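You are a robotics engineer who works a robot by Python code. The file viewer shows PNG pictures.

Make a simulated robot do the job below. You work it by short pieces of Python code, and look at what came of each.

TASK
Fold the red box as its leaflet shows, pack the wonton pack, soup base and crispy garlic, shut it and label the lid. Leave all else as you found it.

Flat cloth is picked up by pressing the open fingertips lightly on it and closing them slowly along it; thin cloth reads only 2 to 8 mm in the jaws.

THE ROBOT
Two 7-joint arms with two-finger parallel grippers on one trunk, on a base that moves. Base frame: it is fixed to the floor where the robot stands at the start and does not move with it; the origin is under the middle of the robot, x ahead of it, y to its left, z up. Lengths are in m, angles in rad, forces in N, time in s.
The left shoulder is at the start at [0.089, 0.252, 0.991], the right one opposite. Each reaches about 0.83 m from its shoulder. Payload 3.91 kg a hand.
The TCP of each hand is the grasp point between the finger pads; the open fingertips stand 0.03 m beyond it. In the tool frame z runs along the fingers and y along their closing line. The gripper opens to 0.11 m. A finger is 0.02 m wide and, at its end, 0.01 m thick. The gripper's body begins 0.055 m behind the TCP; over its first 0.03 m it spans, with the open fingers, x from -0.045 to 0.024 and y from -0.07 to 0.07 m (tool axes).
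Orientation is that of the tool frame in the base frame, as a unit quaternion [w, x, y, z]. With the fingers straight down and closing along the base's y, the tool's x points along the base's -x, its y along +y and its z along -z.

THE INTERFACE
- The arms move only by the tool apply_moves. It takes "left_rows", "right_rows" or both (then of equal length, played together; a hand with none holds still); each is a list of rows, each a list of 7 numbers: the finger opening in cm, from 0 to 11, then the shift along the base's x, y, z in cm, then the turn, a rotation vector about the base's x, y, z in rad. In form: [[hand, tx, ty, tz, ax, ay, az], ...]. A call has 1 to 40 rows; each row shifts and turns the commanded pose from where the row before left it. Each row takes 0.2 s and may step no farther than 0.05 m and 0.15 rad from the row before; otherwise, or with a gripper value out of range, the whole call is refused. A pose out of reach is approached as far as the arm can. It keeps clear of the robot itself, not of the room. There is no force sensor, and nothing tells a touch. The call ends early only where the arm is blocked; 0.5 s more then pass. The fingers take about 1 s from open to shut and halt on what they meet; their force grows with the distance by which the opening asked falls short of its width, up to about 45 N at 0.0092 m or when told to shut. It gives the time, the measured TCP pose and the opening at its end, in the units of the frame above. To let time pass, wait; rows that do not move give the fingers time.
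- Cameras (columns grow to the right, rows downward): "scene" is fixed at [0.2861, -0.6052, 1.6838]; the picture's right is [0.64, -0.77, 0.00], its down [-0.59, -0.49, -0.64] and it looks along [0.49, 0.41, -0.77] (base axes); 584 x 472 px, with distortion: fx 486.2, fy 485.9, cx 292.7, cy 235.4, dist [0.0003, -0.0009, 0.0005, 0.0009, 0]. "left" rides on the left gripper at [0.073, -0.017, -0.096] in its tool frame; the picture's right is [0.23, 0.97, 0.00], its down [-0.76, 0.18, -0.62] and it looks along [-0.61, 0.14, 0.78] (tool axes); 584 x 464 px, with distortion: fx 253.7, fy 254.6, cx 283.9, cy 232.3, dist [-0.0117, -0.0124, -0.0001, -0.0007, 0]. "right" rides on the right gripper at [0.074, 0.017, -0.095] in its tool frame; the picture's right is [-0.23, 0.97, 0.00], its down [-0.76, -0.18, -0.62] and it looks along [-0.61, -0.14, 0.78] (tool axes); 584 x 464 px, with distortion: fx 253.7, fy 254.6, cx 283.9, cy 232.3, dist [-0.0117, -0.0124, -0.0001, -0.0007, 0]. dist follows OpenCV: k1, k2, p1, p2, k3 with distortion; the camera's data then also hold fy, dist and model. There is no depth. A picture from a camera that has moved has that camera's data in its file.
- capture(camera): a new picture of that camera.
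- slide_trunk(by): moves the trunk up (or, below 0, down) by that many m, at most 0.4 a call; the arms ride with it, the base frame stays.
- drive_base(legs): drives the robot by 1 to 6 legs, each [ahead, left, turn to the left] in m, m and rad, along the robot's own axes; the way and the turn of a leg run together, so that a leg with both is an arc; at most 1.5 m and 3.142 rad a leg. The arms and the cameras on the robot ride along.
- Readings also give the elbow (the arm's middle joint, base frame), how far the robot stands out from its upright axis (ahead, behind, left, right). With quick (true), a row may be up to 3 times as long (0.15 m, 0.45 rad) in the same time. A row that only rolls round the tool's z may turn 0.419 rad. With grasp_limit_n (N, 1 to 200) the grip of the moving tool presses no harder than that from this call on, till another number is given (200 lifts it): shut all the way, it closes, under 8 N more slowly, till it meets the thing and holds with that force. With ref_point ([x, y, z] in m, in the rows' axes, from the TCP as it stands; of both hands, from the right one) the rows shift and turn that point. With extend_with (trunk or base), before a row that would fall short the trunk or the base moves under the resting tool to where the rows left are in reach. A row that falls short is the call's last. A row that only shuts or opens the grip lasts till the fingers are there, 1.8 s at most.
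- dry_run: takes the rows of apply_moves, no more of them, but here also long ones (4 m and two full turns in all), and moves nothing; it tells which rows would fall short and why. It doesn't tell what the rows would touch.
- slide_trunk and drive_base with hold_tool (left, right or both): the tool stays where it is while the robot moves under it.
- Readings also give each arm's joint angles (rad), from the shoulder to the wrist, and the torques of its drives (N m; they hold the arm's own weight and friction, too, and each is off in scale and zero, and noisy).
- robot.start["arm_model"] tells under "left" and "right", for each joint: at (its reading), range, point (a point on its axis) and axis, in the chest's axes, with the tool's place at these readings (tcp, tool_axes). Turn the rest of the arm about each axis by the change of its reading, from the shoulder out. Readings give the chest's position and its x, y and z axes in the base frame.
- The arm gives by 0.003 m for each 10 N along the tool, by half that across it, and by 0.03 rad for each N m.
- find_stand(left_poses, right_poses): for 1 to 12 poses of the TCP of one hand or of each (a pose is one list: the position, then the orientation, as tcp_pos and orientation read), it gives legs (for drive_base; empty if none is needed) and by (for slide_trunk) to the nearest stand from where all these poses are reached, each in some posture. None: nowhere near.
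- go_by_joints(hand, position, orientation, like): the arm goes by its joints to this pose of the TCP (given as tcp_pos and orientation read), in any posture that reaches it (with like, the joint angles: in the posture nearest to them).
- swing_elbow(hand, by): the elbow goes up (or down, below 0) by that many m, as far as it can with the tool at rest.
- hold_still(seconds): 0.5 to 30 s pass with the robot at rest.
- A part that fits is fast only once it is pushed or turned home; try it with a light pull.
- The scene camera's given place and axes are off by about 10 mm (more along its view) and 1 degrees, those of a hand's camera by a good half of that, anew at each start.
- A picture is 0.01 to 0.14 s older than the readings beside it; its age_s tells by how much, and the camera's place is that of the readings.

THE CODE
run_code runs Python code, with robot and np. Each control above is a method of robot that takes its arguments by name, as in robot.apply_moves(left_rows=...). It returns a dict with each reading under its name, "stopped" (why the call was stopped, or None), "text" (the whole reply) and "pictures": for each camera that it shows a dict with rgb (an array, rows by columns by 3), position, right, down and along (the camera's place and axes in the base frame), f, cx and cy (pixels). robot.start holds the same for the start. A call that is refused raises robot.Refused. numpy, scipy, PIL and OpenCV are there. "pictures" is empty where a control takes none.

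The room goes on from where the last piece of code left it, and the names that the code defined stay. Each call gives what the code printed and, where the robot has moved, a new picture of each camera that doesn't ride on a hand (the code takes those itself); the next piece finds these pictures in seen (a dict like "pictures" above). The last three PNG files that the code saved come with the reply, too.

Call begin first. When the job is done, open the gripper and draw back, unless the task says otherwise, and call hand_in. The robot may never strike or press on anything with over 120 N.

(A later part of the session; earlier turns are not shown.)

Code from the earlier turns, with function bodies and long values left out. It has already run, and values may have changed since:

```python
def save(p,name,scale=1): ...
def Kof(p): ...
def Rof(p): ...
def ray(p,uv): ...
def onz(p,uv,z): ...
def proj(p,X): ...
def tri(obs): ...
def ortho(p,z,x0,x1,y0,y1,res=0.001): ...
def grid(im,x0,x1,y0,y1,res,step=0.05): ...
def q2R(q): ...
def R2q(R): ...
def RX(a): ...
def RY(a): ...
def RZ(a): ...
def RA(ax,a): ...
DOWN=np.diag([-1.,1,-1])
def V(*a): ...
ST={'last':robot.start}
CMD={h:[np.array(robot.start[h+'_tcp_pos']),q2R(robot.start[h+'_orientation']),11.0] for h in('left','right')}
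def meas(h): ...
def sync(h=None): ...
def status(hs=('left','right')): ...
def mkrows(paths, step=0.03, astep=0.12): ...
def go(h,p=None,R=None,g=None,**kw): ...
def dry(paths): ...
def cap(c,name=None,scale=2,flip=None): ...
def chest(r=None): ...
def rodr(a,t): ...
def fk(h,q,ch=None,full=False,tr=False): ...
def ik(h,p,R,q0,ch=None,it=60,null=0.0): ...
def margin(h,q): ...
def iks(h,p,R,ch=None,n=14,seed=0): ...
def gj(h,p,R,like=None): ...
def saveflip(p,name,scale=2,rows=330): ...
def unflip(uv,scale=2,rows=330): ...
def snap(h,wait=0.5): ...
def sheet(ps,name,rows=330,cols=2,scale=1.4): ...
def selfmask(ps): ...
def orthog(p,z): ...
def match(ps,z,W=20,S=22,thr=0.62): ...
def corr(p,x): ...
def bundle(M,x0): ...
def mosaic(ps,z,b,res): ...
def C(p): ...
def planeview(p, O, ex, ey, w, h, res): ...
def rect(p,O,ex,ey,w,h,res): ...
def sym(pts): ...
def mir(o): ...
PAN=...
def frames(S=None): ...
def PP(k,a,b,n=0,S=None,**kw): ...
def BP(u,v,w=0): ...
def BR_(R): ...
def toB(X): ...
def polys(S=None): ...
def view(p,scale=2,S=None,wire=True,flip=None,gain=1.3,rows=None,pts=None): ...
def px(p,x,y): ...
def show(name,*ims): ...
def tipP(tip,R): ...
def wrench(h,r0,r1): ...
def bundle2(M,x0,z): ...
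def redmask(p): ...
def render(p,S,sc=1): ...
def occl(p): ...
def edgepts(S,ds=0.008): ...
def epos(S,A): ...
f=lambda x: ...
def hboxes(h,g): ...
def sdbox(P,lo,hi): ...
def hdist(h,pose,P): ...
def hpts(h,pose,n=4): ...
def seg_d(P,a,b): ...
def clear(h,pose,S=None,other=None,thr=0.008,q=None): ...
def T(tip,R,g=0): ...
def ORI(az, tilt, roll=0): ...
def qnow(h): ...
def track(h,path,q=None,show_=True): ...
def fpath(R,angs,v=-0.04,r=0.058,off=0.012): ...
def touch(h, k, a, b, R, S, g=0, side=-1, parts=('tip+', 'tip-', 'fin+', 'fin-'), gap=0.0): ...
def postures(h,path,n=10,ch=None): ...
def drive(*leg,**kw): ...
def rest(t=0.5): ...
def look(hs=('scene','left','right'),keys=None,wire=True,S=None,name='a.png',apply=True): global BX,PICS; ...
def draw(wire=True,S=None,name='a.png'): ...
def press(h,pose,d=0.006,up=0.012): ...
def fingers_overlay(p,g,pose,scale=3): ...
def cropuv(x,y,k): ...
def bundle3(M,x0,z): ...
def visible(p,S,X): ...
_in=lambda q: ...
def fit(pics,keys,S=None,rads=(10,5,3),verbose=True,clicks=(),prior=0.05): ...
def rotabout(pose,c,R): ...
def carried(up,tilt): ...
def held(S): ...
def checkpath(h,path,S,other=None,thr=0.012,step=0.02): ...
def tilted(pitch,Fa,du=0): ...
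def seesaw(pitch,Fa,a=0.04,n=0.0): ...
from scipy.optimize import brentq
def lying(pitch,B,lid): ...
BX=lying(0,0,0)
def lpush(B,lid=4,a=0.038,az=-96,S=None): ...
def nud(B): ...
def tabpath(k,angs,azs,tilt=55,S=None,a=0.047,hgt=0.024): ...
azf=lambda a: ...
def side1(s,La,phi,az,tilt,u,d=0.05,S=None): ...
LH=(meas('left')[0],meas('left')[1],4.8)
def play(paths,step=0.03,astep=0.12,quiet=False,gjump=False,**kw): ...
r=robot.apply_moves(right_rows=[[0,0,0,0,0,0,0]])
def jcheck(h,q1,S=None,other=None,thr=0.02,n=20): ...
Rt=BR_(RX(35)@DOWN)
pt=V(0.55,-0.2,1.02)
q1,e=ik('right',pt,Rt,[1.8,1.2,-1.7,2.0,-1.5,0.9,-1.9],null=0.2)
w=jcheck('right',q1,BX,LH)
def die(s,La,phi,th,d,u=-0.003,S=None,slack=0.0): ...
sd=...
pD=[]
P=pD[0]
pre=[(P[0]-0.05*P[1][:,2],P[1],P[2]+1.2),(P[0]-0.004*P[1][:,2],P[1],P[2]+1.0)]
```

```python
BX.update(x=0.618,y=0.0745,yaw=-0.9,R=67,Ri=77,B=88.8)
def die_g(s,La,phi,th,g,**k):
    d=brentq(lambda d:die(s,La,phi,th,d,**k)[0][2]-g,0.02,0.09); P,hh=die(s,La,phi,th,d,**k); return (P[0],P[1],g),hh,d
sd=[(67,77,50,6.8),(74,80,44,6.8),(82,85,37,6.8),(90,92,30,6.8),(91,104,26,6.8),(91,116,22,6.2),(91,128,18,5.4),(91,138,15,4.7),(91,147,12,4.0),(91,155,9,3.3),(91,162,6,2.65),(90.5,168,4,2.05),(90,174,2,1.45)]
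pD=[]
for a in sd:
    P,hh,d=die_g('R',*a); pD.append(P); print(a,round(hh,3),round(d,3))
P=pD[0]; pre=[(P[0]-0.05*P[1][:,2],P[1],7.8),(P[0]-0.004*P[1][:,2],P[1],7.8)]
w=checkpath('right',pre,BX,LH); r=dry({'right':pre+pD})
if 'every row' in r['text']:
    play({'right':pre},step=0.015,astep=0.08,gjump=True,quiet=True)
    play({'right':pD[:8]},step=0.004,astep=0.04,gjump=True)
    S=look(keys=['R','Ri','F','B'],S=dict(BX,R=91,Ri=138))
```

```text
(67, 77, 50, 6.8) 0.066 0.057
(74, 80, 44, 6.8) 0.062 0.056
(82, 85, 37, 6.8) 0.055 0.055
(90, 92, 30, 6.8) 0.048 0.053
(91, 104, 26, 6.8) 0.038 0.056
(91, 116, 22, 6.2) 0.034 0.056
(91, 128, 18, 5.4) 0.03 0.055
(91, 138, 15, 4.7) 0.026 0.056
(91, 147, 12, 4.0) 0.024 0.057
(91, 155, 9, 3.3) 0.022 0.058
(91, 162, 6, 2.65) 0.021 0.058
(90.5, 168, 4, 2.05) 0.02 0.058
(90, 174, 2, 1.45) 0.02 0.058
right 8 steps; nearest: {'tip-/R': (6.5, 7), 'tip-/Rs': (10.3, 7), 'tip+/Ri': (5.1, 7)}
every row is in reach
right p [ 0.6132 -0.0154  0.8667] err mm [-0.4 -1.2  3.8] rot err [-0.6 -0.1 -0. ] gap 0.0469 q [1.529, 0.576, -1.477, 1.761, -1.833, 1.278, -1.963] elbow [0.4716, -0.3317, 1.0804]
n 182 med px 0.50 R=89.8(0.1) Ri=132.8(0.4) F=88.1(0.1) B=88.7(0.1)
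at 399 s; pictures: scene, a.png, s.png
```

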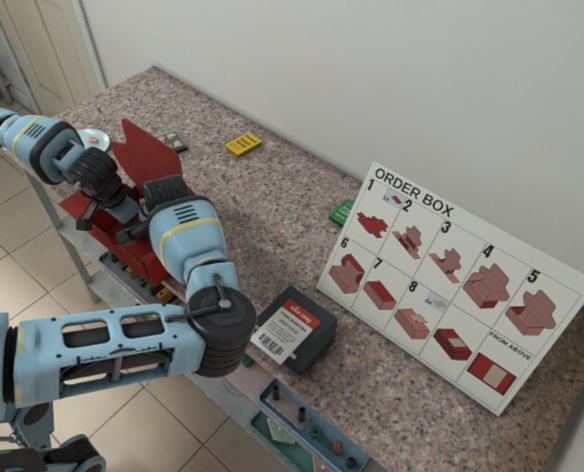

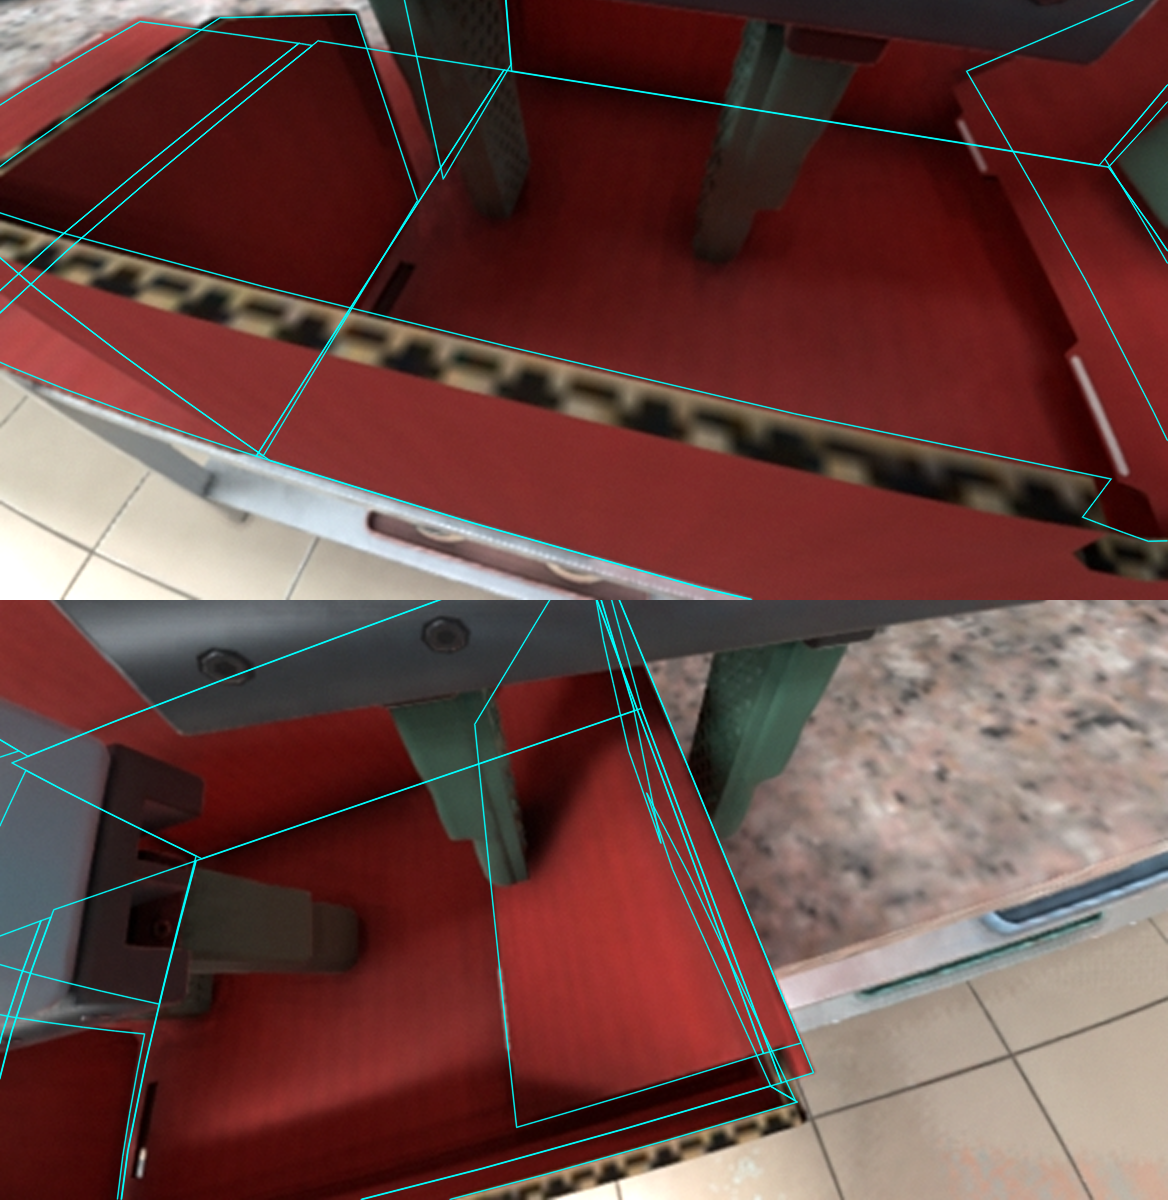

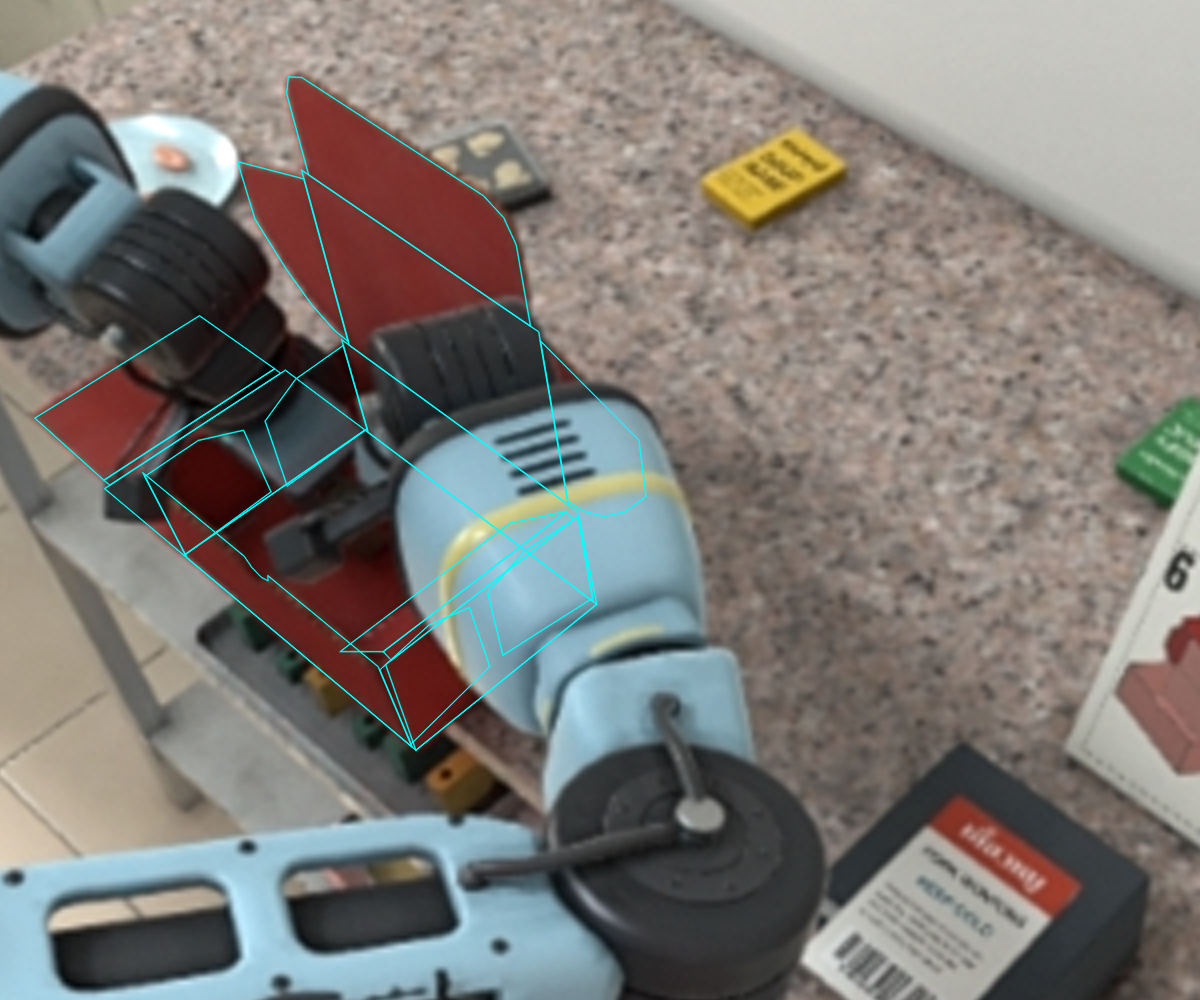

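```python
r0=ST['last']
play({'right':pD[8:12]},step=0.003,astep=0.03,gjump=True); print(wrench('right',r0,rest()))
S=look(S=dict(BX,R=90.5,Ri=167),wire=False)
```

```text
right p [ 0.6154 -0.0196  0.8576] err mm [1.9 1.7 5.1] rot err [ 0.8 -0.2 -0.1] gap 0.025 q [1.569, 0.506, -1.539, 1.723, -1.883, 1.396, -1.904] elbow [0.4867, -0.314, 1.0835]
[ 1.9775 -2.2628 -1.7639]
at 402 s; pictures: scene, a.png, s.png
```

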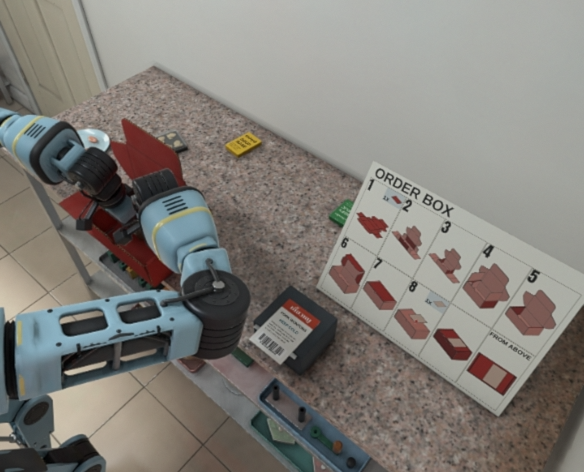

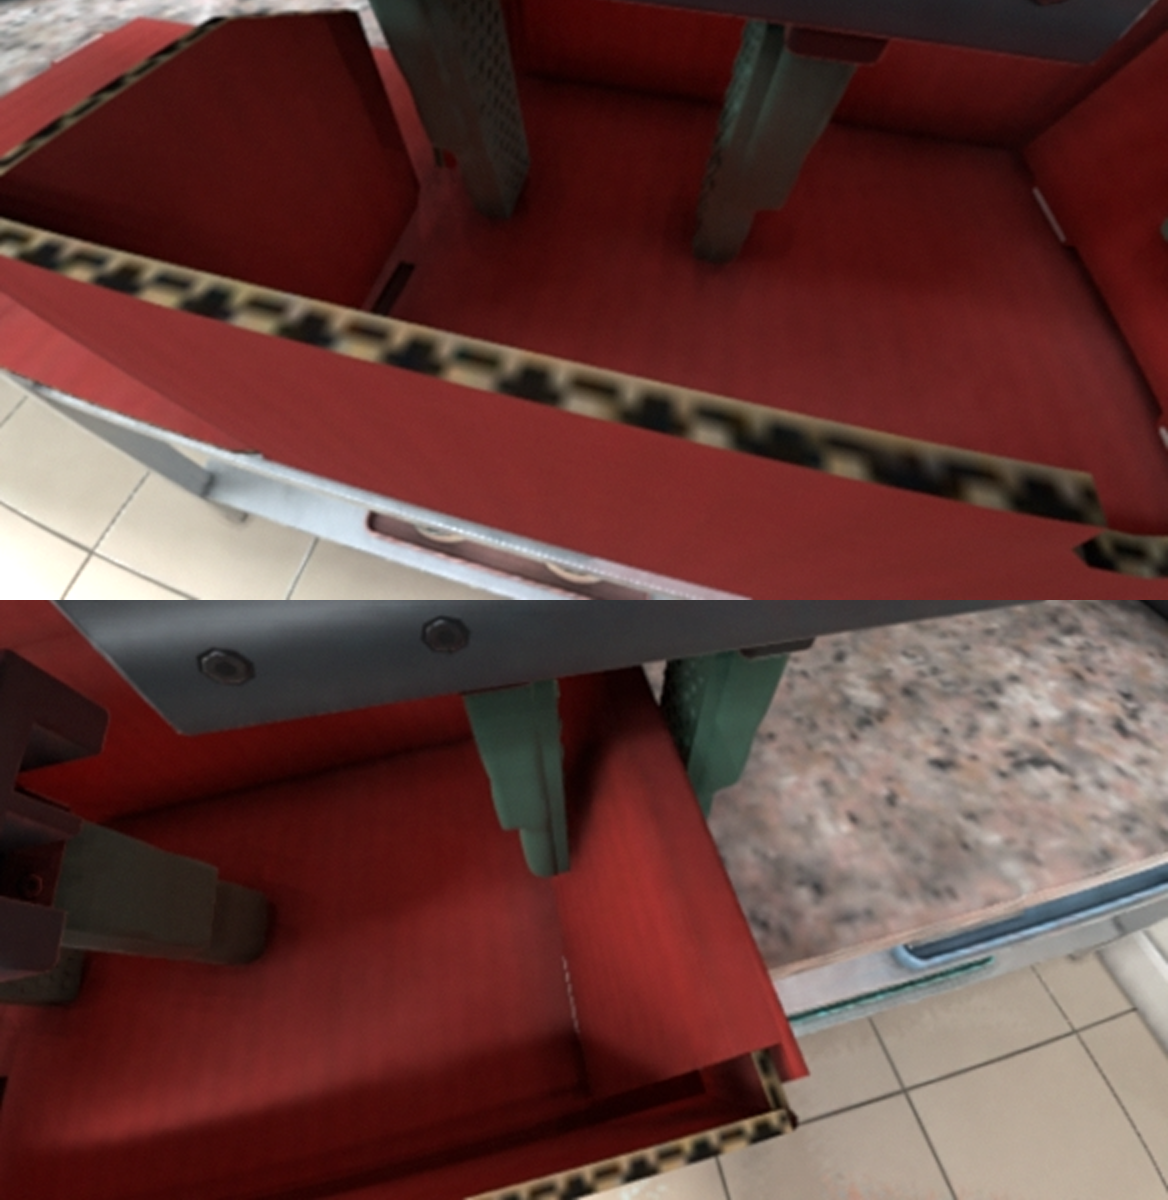

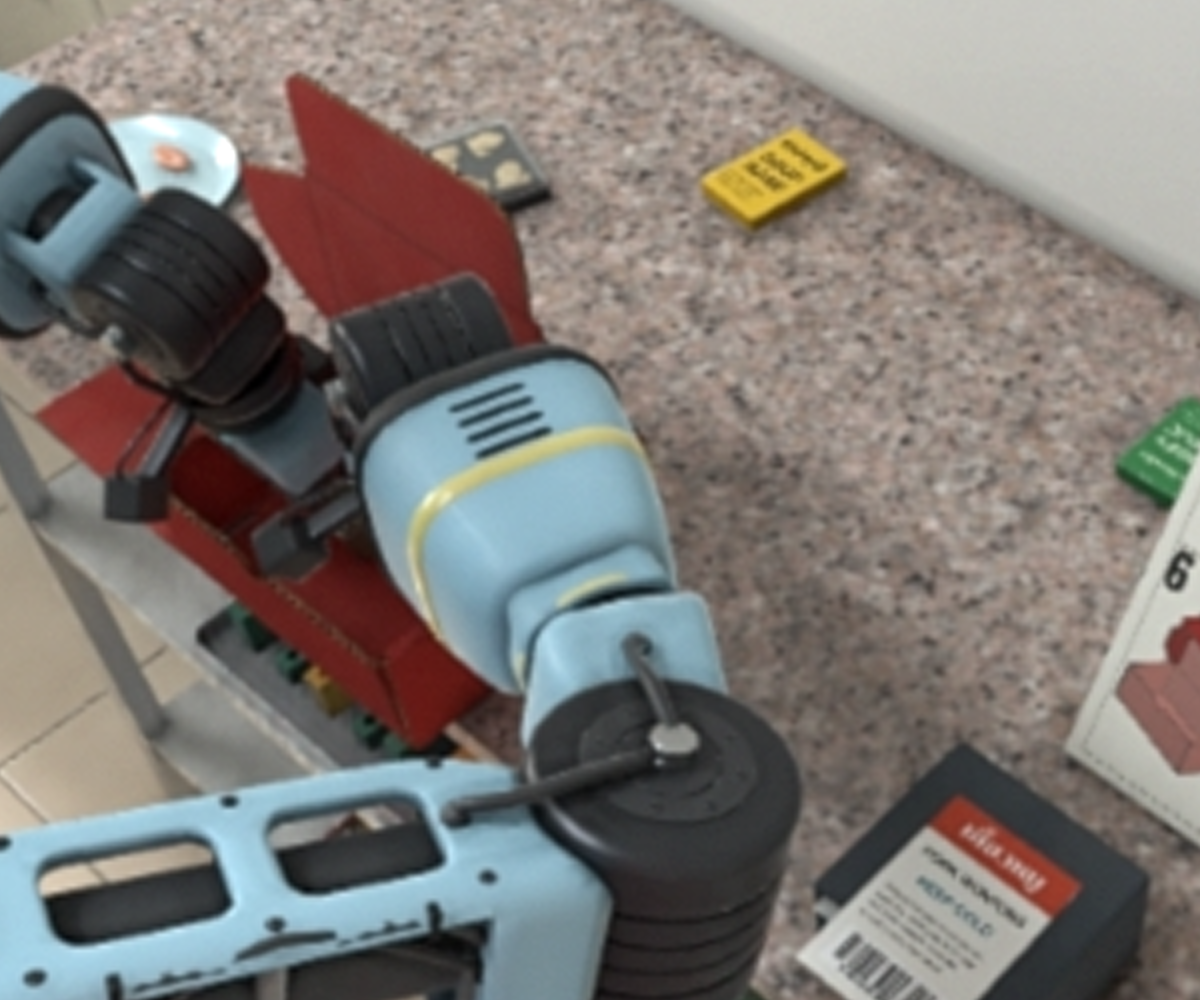

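```python
P=CMD['right']
go('right',P[0]+V(0,0,0.006),step=0.002); rest(); status(['right'])
P=pD[12]
play({'right':[(P[0]+V(0,0,0.007),P[1],1.45)]},step=0.001,astep=0.01,gjump=True); rest(); status(['right'])
S=look(S=dict(BX,R=90.5,Ri=174),wire=False)
```

```text
right p [ 0.6155 -0.0208  0.8591] err mm [2.  0.5 0.6] rot err [ 0.7 -0.3 -0. ] gap 0.0244 q [1.571, 0.506, -1.541, 1.724, -1.883, 1.4, -1.904] elbow [0.4867, -0.314, 1.0835]
right p [ 0.6155 -0.0209  0.8591] err mm [2.  0.4 0.6] rot err [ 0.4 -0.2  0.1] gap 0.0239 q [1.573, 0.504, -1.541, 1.721, -1.88, 1.403, -1.904] elbow [0.484, -0.3144, 1.0845]
right p [ 0.615  -0.0209  0.8596] err mm [1.5 2.5 1. ] rot err [ 1.2 -0.3 -0. ] gap 0.0225 q [1.578, 0.496, -1.548, 1.721, -1.885, 1.419, -1.892] elbow [0.4878, -0.3113, 1.0863]
right p [ 0.615  -0.0209  0.8596] err mm [1.5 2.5 1. ] rot err [ 1.2 -0.3 -0. ] gap 0.0224 q [1.578, 0.496, -1.548, 1.719, -1.885, 1.421, -1.894] elbow [0.4878, -0.3113, 1.0863]
at 406 s; pictures: scene, a.png, s.png
```

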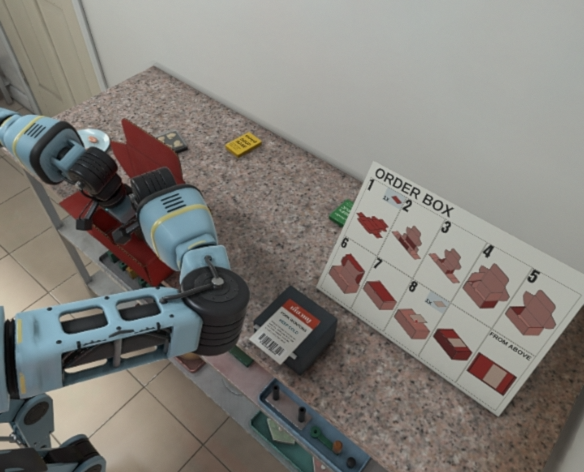

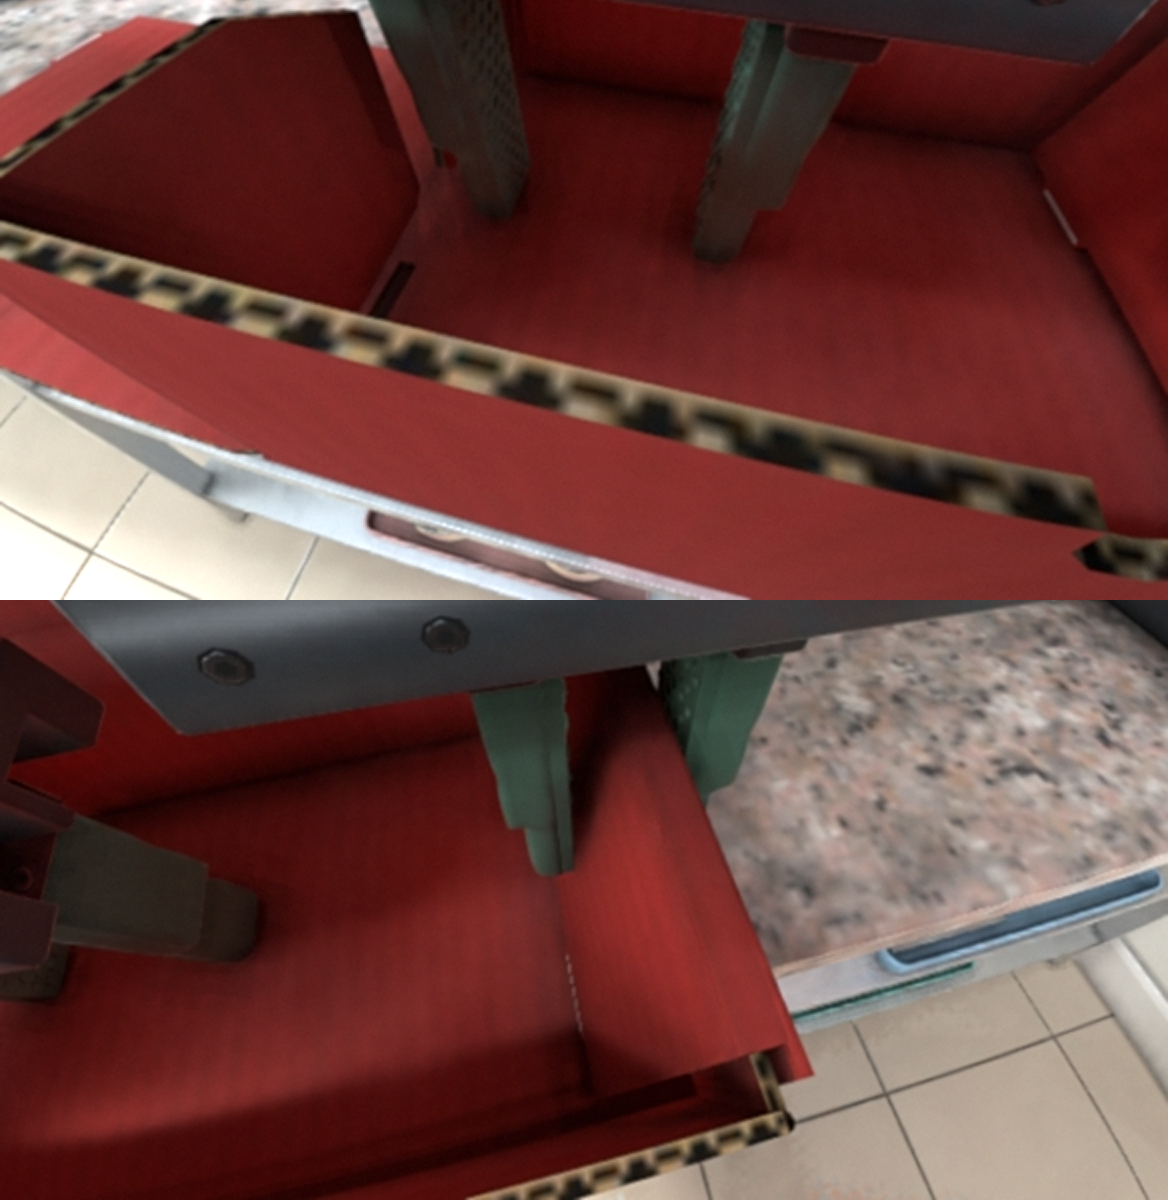

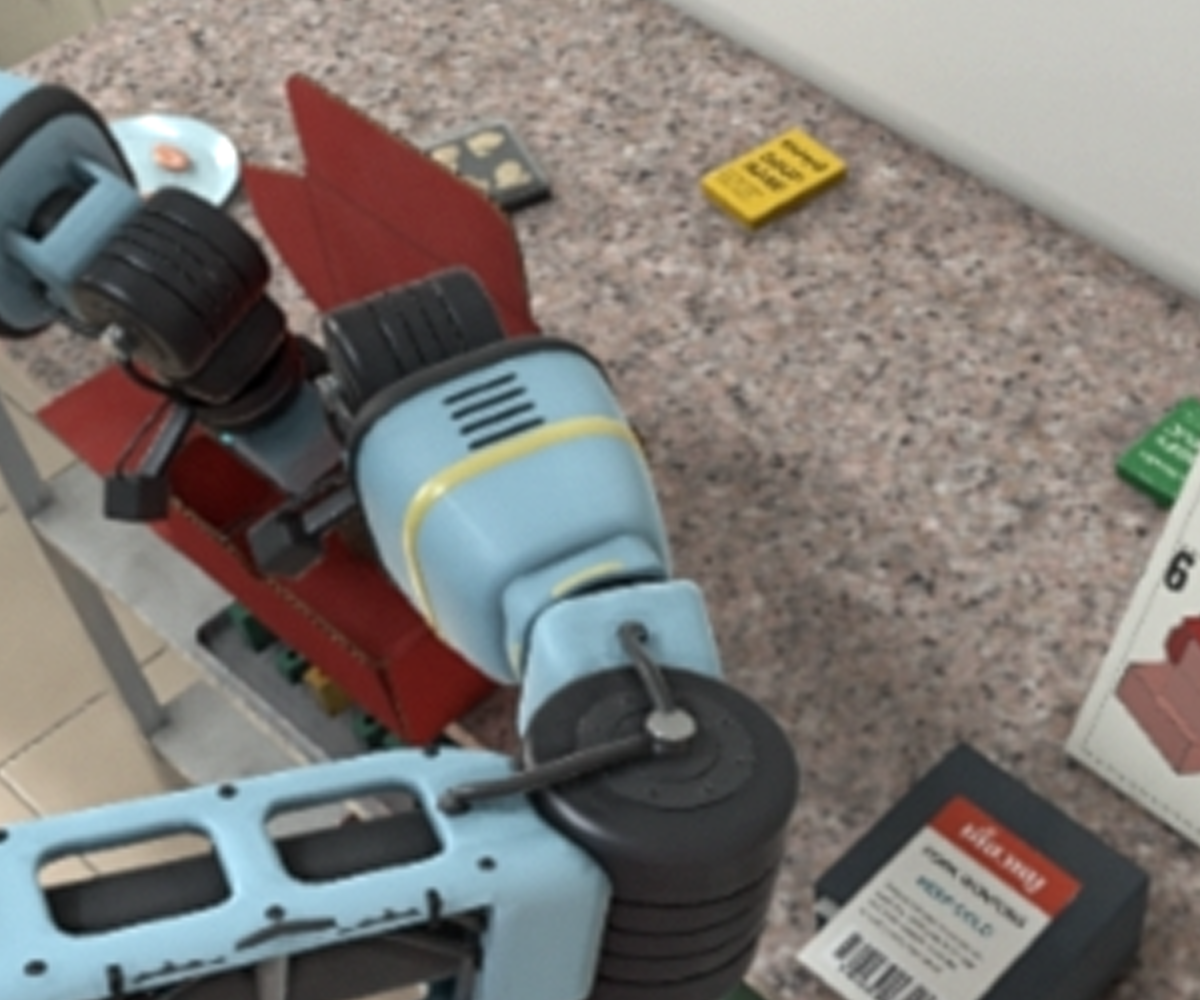

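```python
def zoom(p,x0,y0,x1,y1,k=8,gain=2.0,S=None,wire=False):
    im=view(p,k,S,wire,gain=gain); f=k/2
    return im[int(y0*f):int(y1*f),int(x0*f):int(x1*f)]
i1=zoom(PICS['right'],520,300,860,560); i2=zoom(PICS['left'],940,60,1168,520,k=6,gain=2.5)
show('a.png',i1); show('b.png',i2)
pR_=PICS['right']; view(pR_,2); print('cam',toB(pR_['position']))
```

```text
cam [-0.0673 -0.0828  0.155 ]
at 406 s; pictures: a.png, b.png
```

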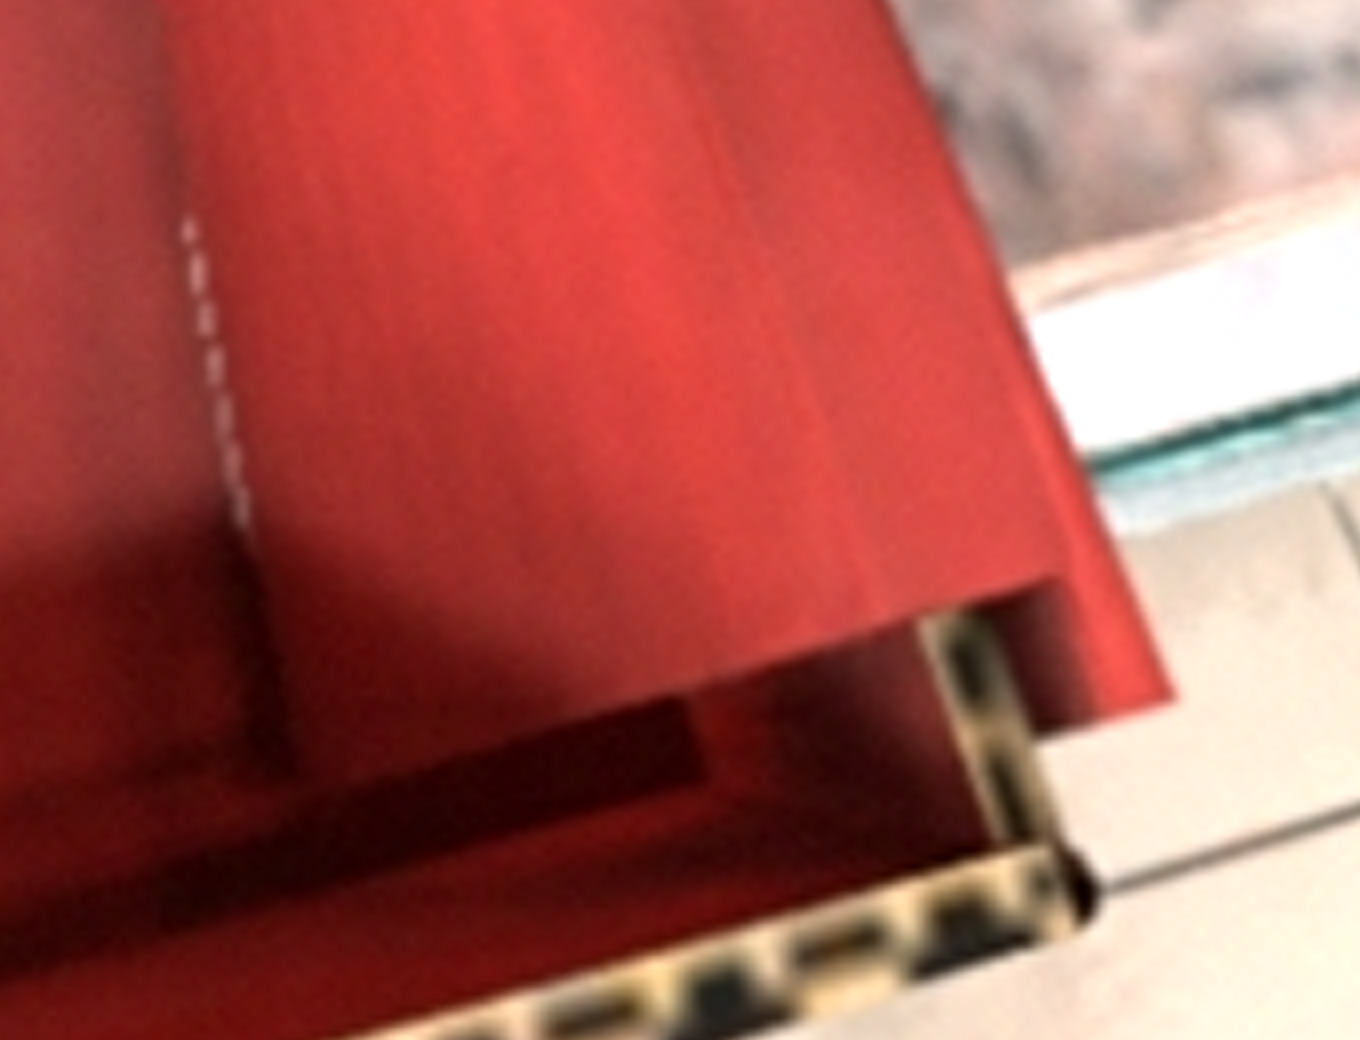

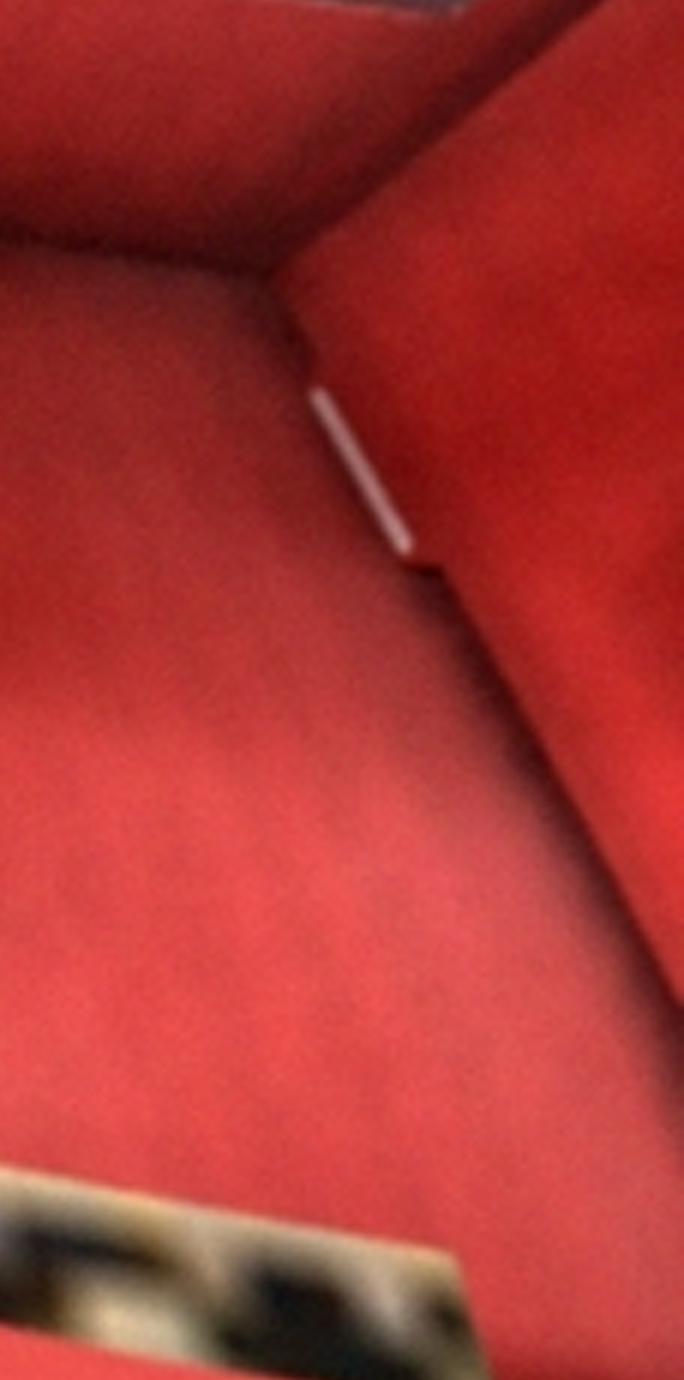

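```python
status()
print(BX)
print(CMD)
import inspect
```

```text
left p [0.6197 0.1259 0.8341] err mm [0.5 0.4 9.3] rot err [ 0.  -0.2 -0.4] gap 0.048 q [1.508, 0.37, -1.564, 1.702, -2.157, 1.438, -1.794] elbow [0.4931, 0.4197, 1.0583]
right p [ 0.615  -0.021   0.8596] err mm [1.5 2.4 1. ] rot err [ 1.2 -0.3 -0. ] gap 0.0228 q [1.578, 0.496, -1.548, 1.719, -1.885, 1.421, -1.892] elbow [0.4864, -0.3121, 1.0874]
{'x': 0.618, 'y': 0.0745, 'z': np.float64(0.8015), 'yaw': -0.9, 'pitch': np.float64(0.0), 'roll': 0, 'F': 88.05849324205711, 'B': 88.6689131176626, 'FL': 89.62227091893718, 'FR': 95.6217628306847, 'BL': 92.16287066986185, 'BR': 96.47698321004863, 'lid': -0.42248836869363565, 'DL': 0, 'DR': 0.0, 'T': 0.0, 'L': 0.0, 'R': 89.82712786612123, 'Li': 0.0, 'Ri': 132.84391373048055}
{'left': [array([0.6192, 0.1255, 0.8248]), array([[-0.9846,  0.018 ,  0.1736],
       [ 0.0177,  0.9998, -0.0031],
       [-0.1736, -0.    , -0.9848]]), 4.8], 'right': [array([ 0.6135, -0.0234,  0.8586]), array([[-0.9999,  0.0157,  0.0005],
       [ 0.0157,  0.9993,  0.0349],
       [ 0.    ,  0.0349, -0.9994]]), 1.45]}
at 406 s; pictures: none, as the robot has not moved
```

```python
S=dict(BX,R=90,Ri=165)
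look(S=S,wire=False)
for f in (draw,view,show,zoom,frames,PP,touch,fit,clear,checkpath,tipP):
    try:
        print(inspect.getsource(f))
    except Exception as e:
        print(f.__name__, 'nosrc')
print(PAN)
```

```text
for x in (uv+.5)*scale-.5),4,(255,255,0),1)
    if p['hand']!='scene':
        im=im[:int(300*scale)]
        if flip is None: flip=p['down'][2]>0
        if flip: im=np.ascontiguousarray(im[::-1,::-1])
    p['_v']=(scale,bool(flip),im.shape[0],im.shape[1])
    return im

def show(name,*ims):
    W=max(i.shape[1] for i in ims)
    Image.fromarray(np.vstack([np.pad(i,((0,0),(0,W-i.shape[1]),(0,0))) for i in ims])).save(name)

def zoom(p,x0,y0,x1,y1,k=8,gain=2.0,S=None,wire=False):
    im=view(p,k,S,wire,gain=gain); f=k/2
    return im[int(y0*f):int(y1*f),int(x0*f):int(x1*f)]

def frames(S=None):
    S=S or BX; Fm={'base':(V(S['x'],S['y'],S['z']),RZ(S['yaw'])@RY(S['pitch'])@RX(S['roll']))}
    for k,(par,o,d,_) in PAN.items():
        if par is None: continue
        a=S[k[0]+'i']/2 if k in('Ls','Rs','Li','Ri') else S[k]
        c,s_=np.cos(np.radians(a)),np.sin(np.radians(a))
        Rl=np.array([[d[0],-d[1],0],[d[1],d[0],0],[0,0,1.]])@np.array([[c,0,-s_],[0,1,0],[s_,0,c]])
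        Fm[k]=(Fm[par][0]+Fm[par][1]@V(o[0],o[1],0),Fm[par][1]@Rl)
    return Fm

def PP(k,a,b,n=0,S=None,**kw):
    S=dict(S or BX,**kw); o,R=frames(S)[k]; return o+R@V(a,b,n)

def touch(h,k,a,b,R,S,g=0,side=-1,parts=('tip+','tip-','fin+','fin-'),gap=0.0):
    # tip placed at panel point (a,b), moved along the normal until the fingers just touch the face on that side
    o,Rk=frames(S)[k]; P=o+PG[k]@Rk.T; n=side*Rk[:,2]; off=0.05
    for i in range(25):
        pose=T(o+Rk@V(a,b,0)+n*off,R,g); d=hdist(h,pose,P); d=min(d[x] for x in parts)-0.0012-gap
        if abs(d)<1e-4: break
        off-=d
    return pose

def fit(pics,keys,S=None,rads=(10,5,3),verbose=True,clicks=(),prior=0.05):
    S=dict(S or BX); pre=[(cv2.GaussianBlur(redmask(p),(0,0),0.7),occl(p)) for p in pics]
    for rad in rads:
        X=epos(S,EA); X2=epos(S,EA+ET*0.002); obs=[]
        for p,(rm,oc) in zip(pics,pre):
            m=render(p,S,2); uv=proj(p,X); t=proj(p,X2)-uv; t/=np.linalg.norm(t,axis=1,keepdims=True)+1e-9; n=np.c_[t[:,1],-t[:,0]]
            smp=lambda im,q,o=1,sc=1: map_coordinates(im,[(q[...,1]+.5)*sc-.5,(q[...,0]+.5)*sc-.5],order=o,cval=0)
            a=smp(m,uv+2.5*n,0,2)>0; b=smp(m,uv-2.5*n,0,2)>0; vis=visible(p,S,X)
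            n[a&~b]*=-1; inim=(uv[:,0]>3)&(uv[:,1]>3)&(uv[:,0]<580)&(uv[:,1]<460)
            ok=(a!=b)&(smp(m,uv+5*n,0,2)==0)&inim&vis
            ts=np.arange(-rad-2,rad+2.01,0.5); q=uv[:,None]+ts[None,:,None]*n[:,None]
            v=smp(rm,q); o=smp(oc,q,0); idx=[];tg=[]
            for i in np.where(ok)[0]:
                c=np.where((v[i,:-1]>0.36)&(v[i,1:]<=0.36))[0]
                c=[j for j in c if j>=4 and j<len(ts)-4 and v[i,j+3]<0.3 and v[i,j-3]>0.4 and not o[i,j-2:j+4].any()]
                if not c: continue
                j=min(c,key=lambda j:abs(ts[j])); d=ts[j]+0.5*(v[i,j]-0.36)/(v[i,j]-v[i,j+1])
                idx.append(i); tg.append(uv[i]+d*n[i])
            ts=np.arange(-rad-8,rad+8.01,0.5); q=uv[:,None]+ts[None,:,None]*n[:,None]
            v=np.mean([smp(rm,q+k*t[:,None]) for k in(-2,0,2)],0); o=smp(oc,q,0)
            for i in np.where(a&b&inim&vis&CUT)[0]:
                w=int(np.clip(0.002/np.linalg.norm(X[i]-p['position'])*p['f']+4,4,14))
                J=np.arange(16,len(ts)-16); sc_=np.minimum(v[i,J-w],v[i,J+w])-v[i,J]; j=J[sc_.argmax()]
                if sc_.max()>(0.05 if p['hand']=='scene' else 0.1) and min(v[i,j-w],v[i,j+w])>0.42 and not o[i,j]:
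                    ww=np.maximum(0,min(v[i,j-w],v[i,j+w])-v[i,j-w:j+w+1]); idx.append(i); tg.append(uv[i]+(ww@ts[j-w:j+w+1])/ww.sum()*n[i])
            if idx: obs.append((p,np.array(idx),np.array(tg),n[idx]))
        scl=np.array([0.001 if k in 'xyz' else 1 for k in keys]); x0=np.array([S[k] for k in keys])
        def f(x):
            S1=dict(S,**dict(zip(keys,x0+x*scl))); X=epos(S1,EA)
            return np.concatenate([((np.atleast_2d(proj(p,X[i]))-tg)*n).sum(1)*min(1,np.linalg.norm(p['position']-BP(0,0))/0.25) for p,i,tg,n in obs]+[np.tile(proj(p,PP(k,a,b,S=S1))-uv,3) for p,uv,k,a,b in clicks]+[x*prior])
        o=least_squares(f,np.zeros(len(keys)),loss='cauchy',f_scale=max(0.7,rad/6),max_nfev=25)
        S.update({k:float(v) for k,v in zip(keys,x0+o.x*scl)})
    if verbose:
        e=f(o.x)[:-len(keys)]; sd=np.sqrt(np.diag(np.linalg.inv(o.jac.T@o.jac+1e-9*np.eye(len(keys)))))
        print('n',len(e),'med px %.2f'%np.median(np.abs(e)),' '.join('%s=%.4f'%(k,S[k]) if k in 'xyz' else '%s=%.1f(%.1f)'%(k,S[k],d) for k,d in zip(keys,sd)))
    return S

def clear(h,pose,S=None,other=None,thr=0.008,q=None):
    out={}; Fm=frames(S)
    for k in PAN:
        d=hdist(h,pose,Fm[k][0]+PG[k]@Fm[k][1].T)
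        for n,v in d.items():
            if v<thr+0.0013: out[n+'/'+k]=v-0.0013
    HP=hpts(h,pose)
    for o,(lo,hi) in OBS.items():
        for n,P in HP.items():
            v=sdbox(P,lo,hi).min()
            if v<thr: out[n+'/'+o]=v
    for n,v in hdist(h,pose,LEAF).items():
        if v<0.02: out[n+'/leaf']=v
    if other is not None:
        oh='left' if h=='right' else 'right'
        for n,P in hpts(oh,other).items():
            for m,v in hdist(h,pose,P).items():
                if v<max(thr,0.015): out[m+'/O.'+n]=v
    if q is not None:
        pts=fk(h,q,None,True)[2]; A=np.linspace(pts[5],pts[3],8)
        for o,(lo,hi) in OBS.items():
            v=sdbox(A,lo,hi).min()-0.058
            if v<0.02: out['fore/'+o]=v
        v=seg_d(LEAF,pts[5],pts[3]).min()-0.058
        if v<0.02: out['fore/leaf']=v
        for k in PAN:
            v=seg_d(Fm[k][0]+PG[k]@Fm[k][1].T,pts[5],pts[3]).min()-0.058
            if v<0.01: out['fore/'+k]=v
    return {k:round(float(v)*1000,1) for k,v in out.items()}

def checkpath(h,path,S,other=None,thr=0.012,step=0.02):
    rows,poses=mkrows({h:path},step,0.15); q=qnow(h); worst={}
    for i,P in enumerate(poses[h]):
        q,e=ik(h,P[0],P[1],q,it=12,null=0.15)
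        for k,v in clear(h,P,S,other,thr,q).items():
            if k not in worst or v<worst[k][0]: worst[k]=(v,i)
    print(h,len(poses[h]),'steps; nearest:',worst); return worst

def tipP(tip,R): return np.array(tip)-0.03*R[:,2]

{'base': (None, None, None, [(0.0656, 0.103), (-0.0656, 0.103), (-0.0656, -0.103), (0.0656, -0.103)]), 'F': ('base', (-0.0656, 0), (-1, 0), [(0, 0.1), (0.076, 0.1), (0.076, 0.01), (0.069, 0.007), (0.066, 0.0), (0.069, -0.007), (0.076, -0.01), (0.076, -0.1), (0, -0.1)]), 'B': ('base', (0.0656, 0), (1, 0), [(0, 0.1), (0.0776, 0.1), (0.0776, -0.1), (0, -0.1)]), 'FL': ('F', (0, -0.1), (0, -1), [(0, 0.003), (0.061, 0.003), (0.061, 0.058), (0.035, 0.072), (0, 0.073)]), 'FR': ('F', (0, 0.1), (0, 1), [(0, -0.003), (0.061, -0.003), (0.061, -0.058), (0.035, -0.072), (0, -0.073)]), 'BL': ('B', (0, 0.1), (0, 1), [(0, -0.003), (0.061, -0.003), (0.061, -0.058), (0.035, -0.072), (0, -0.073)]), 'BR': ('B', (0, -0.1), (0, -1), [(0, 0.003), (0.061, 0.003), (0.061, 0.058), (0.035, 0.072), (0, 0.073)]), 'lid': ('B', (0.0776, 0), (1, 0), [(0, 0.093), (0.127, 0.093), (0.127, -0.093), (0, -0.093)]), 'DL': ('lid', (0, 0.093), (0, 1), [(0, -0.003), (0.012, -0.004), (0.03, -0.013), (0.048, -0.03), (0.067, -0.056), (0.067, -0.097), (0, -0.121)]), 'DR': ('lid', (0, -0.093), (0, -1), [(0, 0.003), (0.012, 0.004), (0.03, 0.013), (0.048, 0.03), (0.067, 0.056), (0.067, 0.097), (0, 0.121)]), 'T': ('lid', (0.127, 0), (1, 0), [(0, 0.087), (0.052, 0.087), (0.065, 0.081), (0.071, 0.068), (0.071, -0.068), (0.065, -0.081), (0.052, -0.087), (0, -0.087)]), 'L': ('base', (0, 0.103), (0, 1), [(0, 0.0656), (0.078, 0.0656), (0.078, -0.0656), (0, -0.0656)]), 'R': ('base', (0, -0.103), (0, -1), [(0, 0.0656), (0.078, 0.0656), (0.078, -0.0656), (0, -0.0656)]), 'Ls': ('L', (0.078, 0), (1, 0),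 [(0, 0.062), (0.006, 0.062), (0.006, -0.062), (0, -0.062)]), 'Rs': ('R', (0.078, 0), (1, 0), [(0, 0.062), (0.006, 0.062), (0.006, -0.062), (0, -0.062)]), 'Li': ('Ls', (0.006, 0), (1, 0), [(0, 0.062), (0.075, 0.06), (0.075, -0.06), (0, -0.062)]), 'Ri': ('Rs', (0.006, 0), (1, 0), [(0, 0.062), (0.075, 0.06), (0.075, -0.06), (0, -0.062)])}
at 406 s; pictures: scene, a.png, s.png
```

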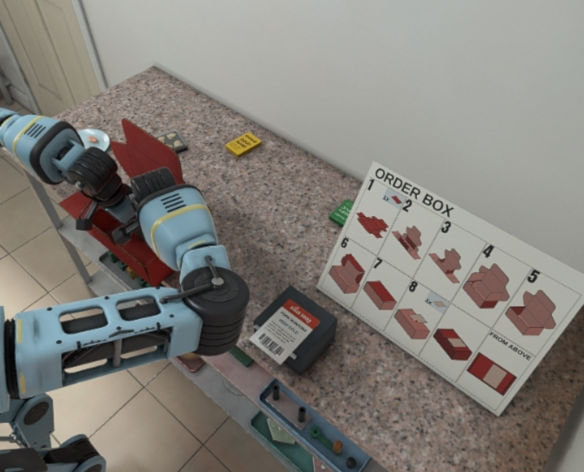

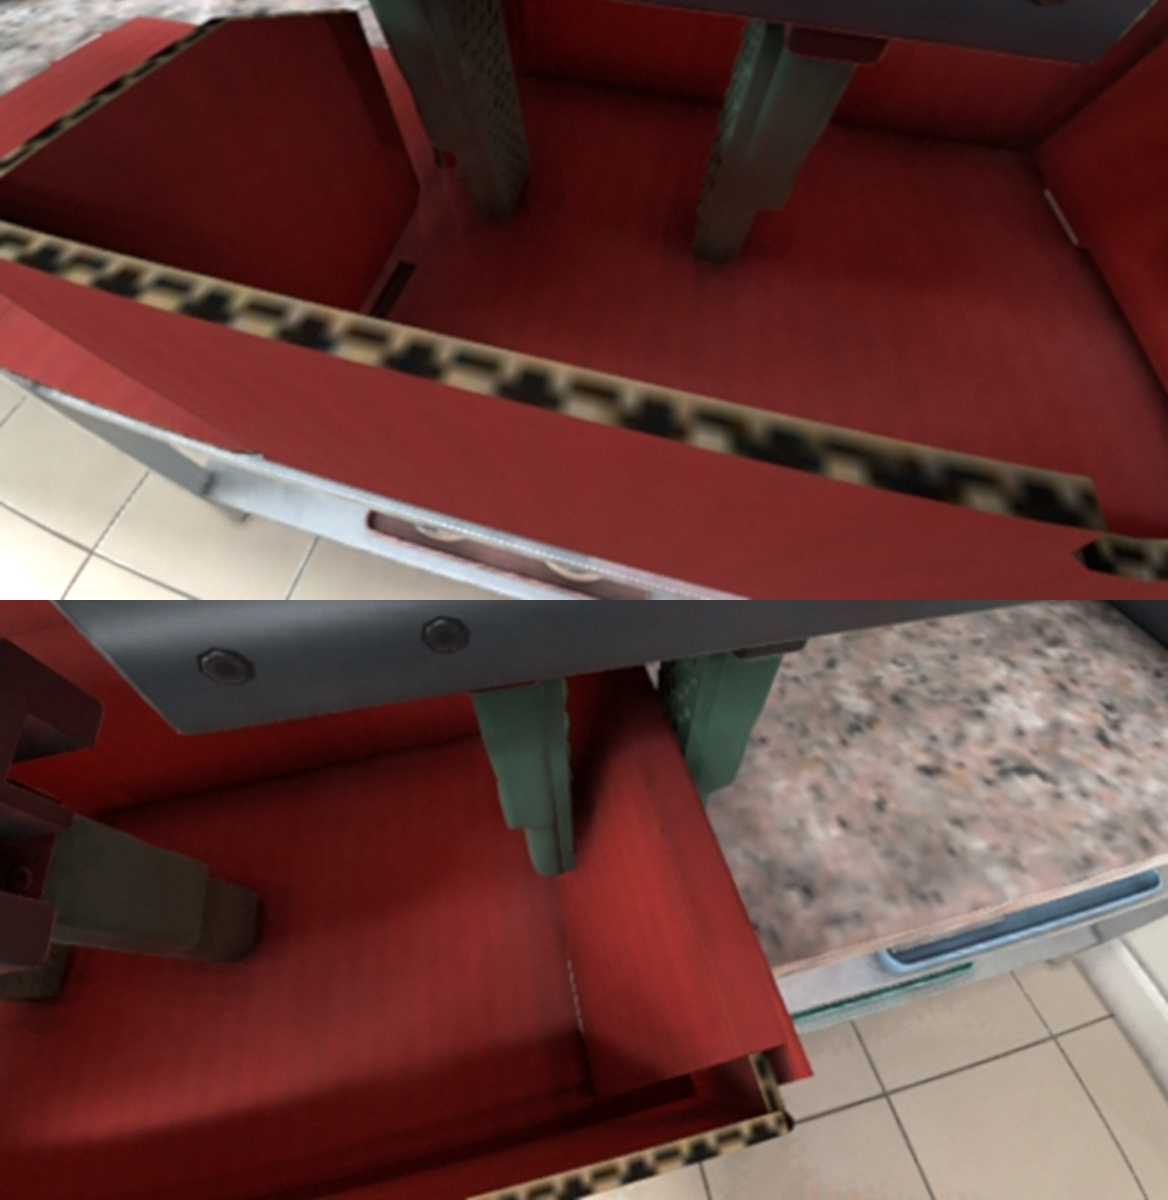

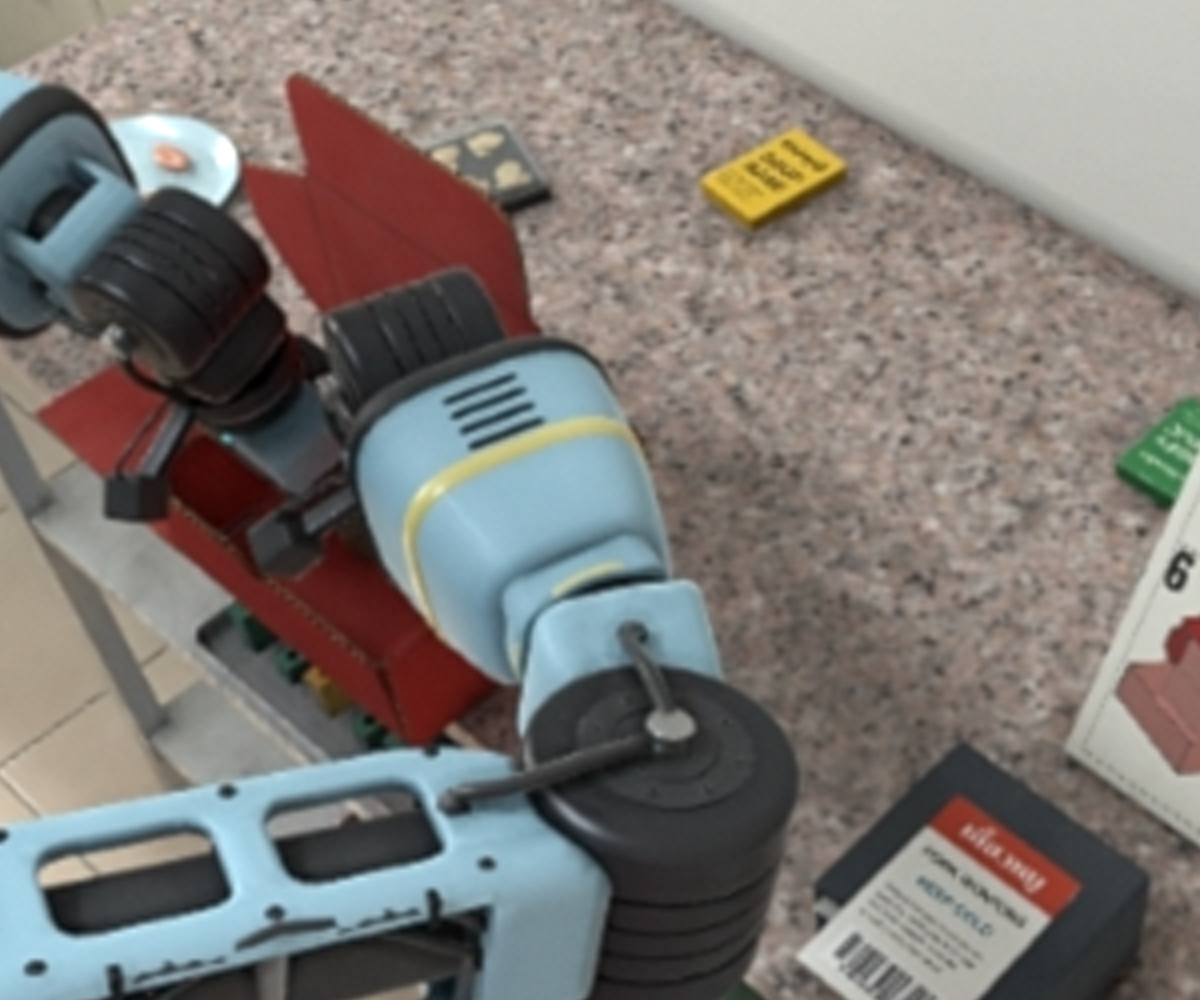

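```python
sched=[(90,165,2,0.052),(91,158,5,0.054),(91,153,6,0.060),(91,152,5,0.066),(91,153,3,0.071)]
pD2=[die('R',*s)[0] for s in sched]
for P in pD2: print(np.round(toB(P[0]+0.03*P[1][:,2]),4),round(P[2],2), clear('right',P,dict(BX,R=91,Ri=153),CMD['left']))
```

```text
[-0.003  -0.0933  0.0297] 2.18 {'tip-/R': 0.5, 'fin-/R': 2.1, 'fin-/Rs': 3.0, 'tip+/Ri': -6.0, 'fin+/Ri': 1.1}
[-0.003  -0.0895  0.029 ] 2.86 {'tip-/FR': 8.0, 'tip-/R': 0.3, 'fin-/R': 3.2, 'fin-/Rs': 5.3, 'tip+/Ri': -3.2, 'fin+/Ri': 6.0}
[-0.003  -0.0861  0.0252] 3.56 {'tip-/R': 0.2, 'fin-/R': 3.9, 'fin-/Rs': 6.7, 'tip+/Ri': -0.1}
[-0.003  -0.0843  0.0206] 3.93 {'tip-/R': 0.1, 'fin-/R': 3.3, 'fin-/Rs': 6.2, 'tip+/Ri': 1.2}
[-0.003  -0.0838  0.0161] 4.04 {'tip-/R': -0.0, 'fin-/R': 2.1, 'fin-/Rs': 4.4, 'tip+/Ri': 0.2}
at 406 s; pictures: none, as the robot has not moved
```

```python
play({'right':pD2[1:]},step=0.006,gjump=True)
look(S=dict(BX,R=91,Ri=153),wire=False)
```

```text
right p [ 0.6136 -0.0126  0.8487] err mm [-0.1 -1.8  2.3] rot err [-0.7 -0.2 -0.4] gap 0.0405 q [1.567, 0.457, -1.56, 1.684, -1.902, 1.421, -1.881] elbow [0.4894, -0.2974, 1.0825]
at 408 s; pictures: scene, a.png, s.png
```

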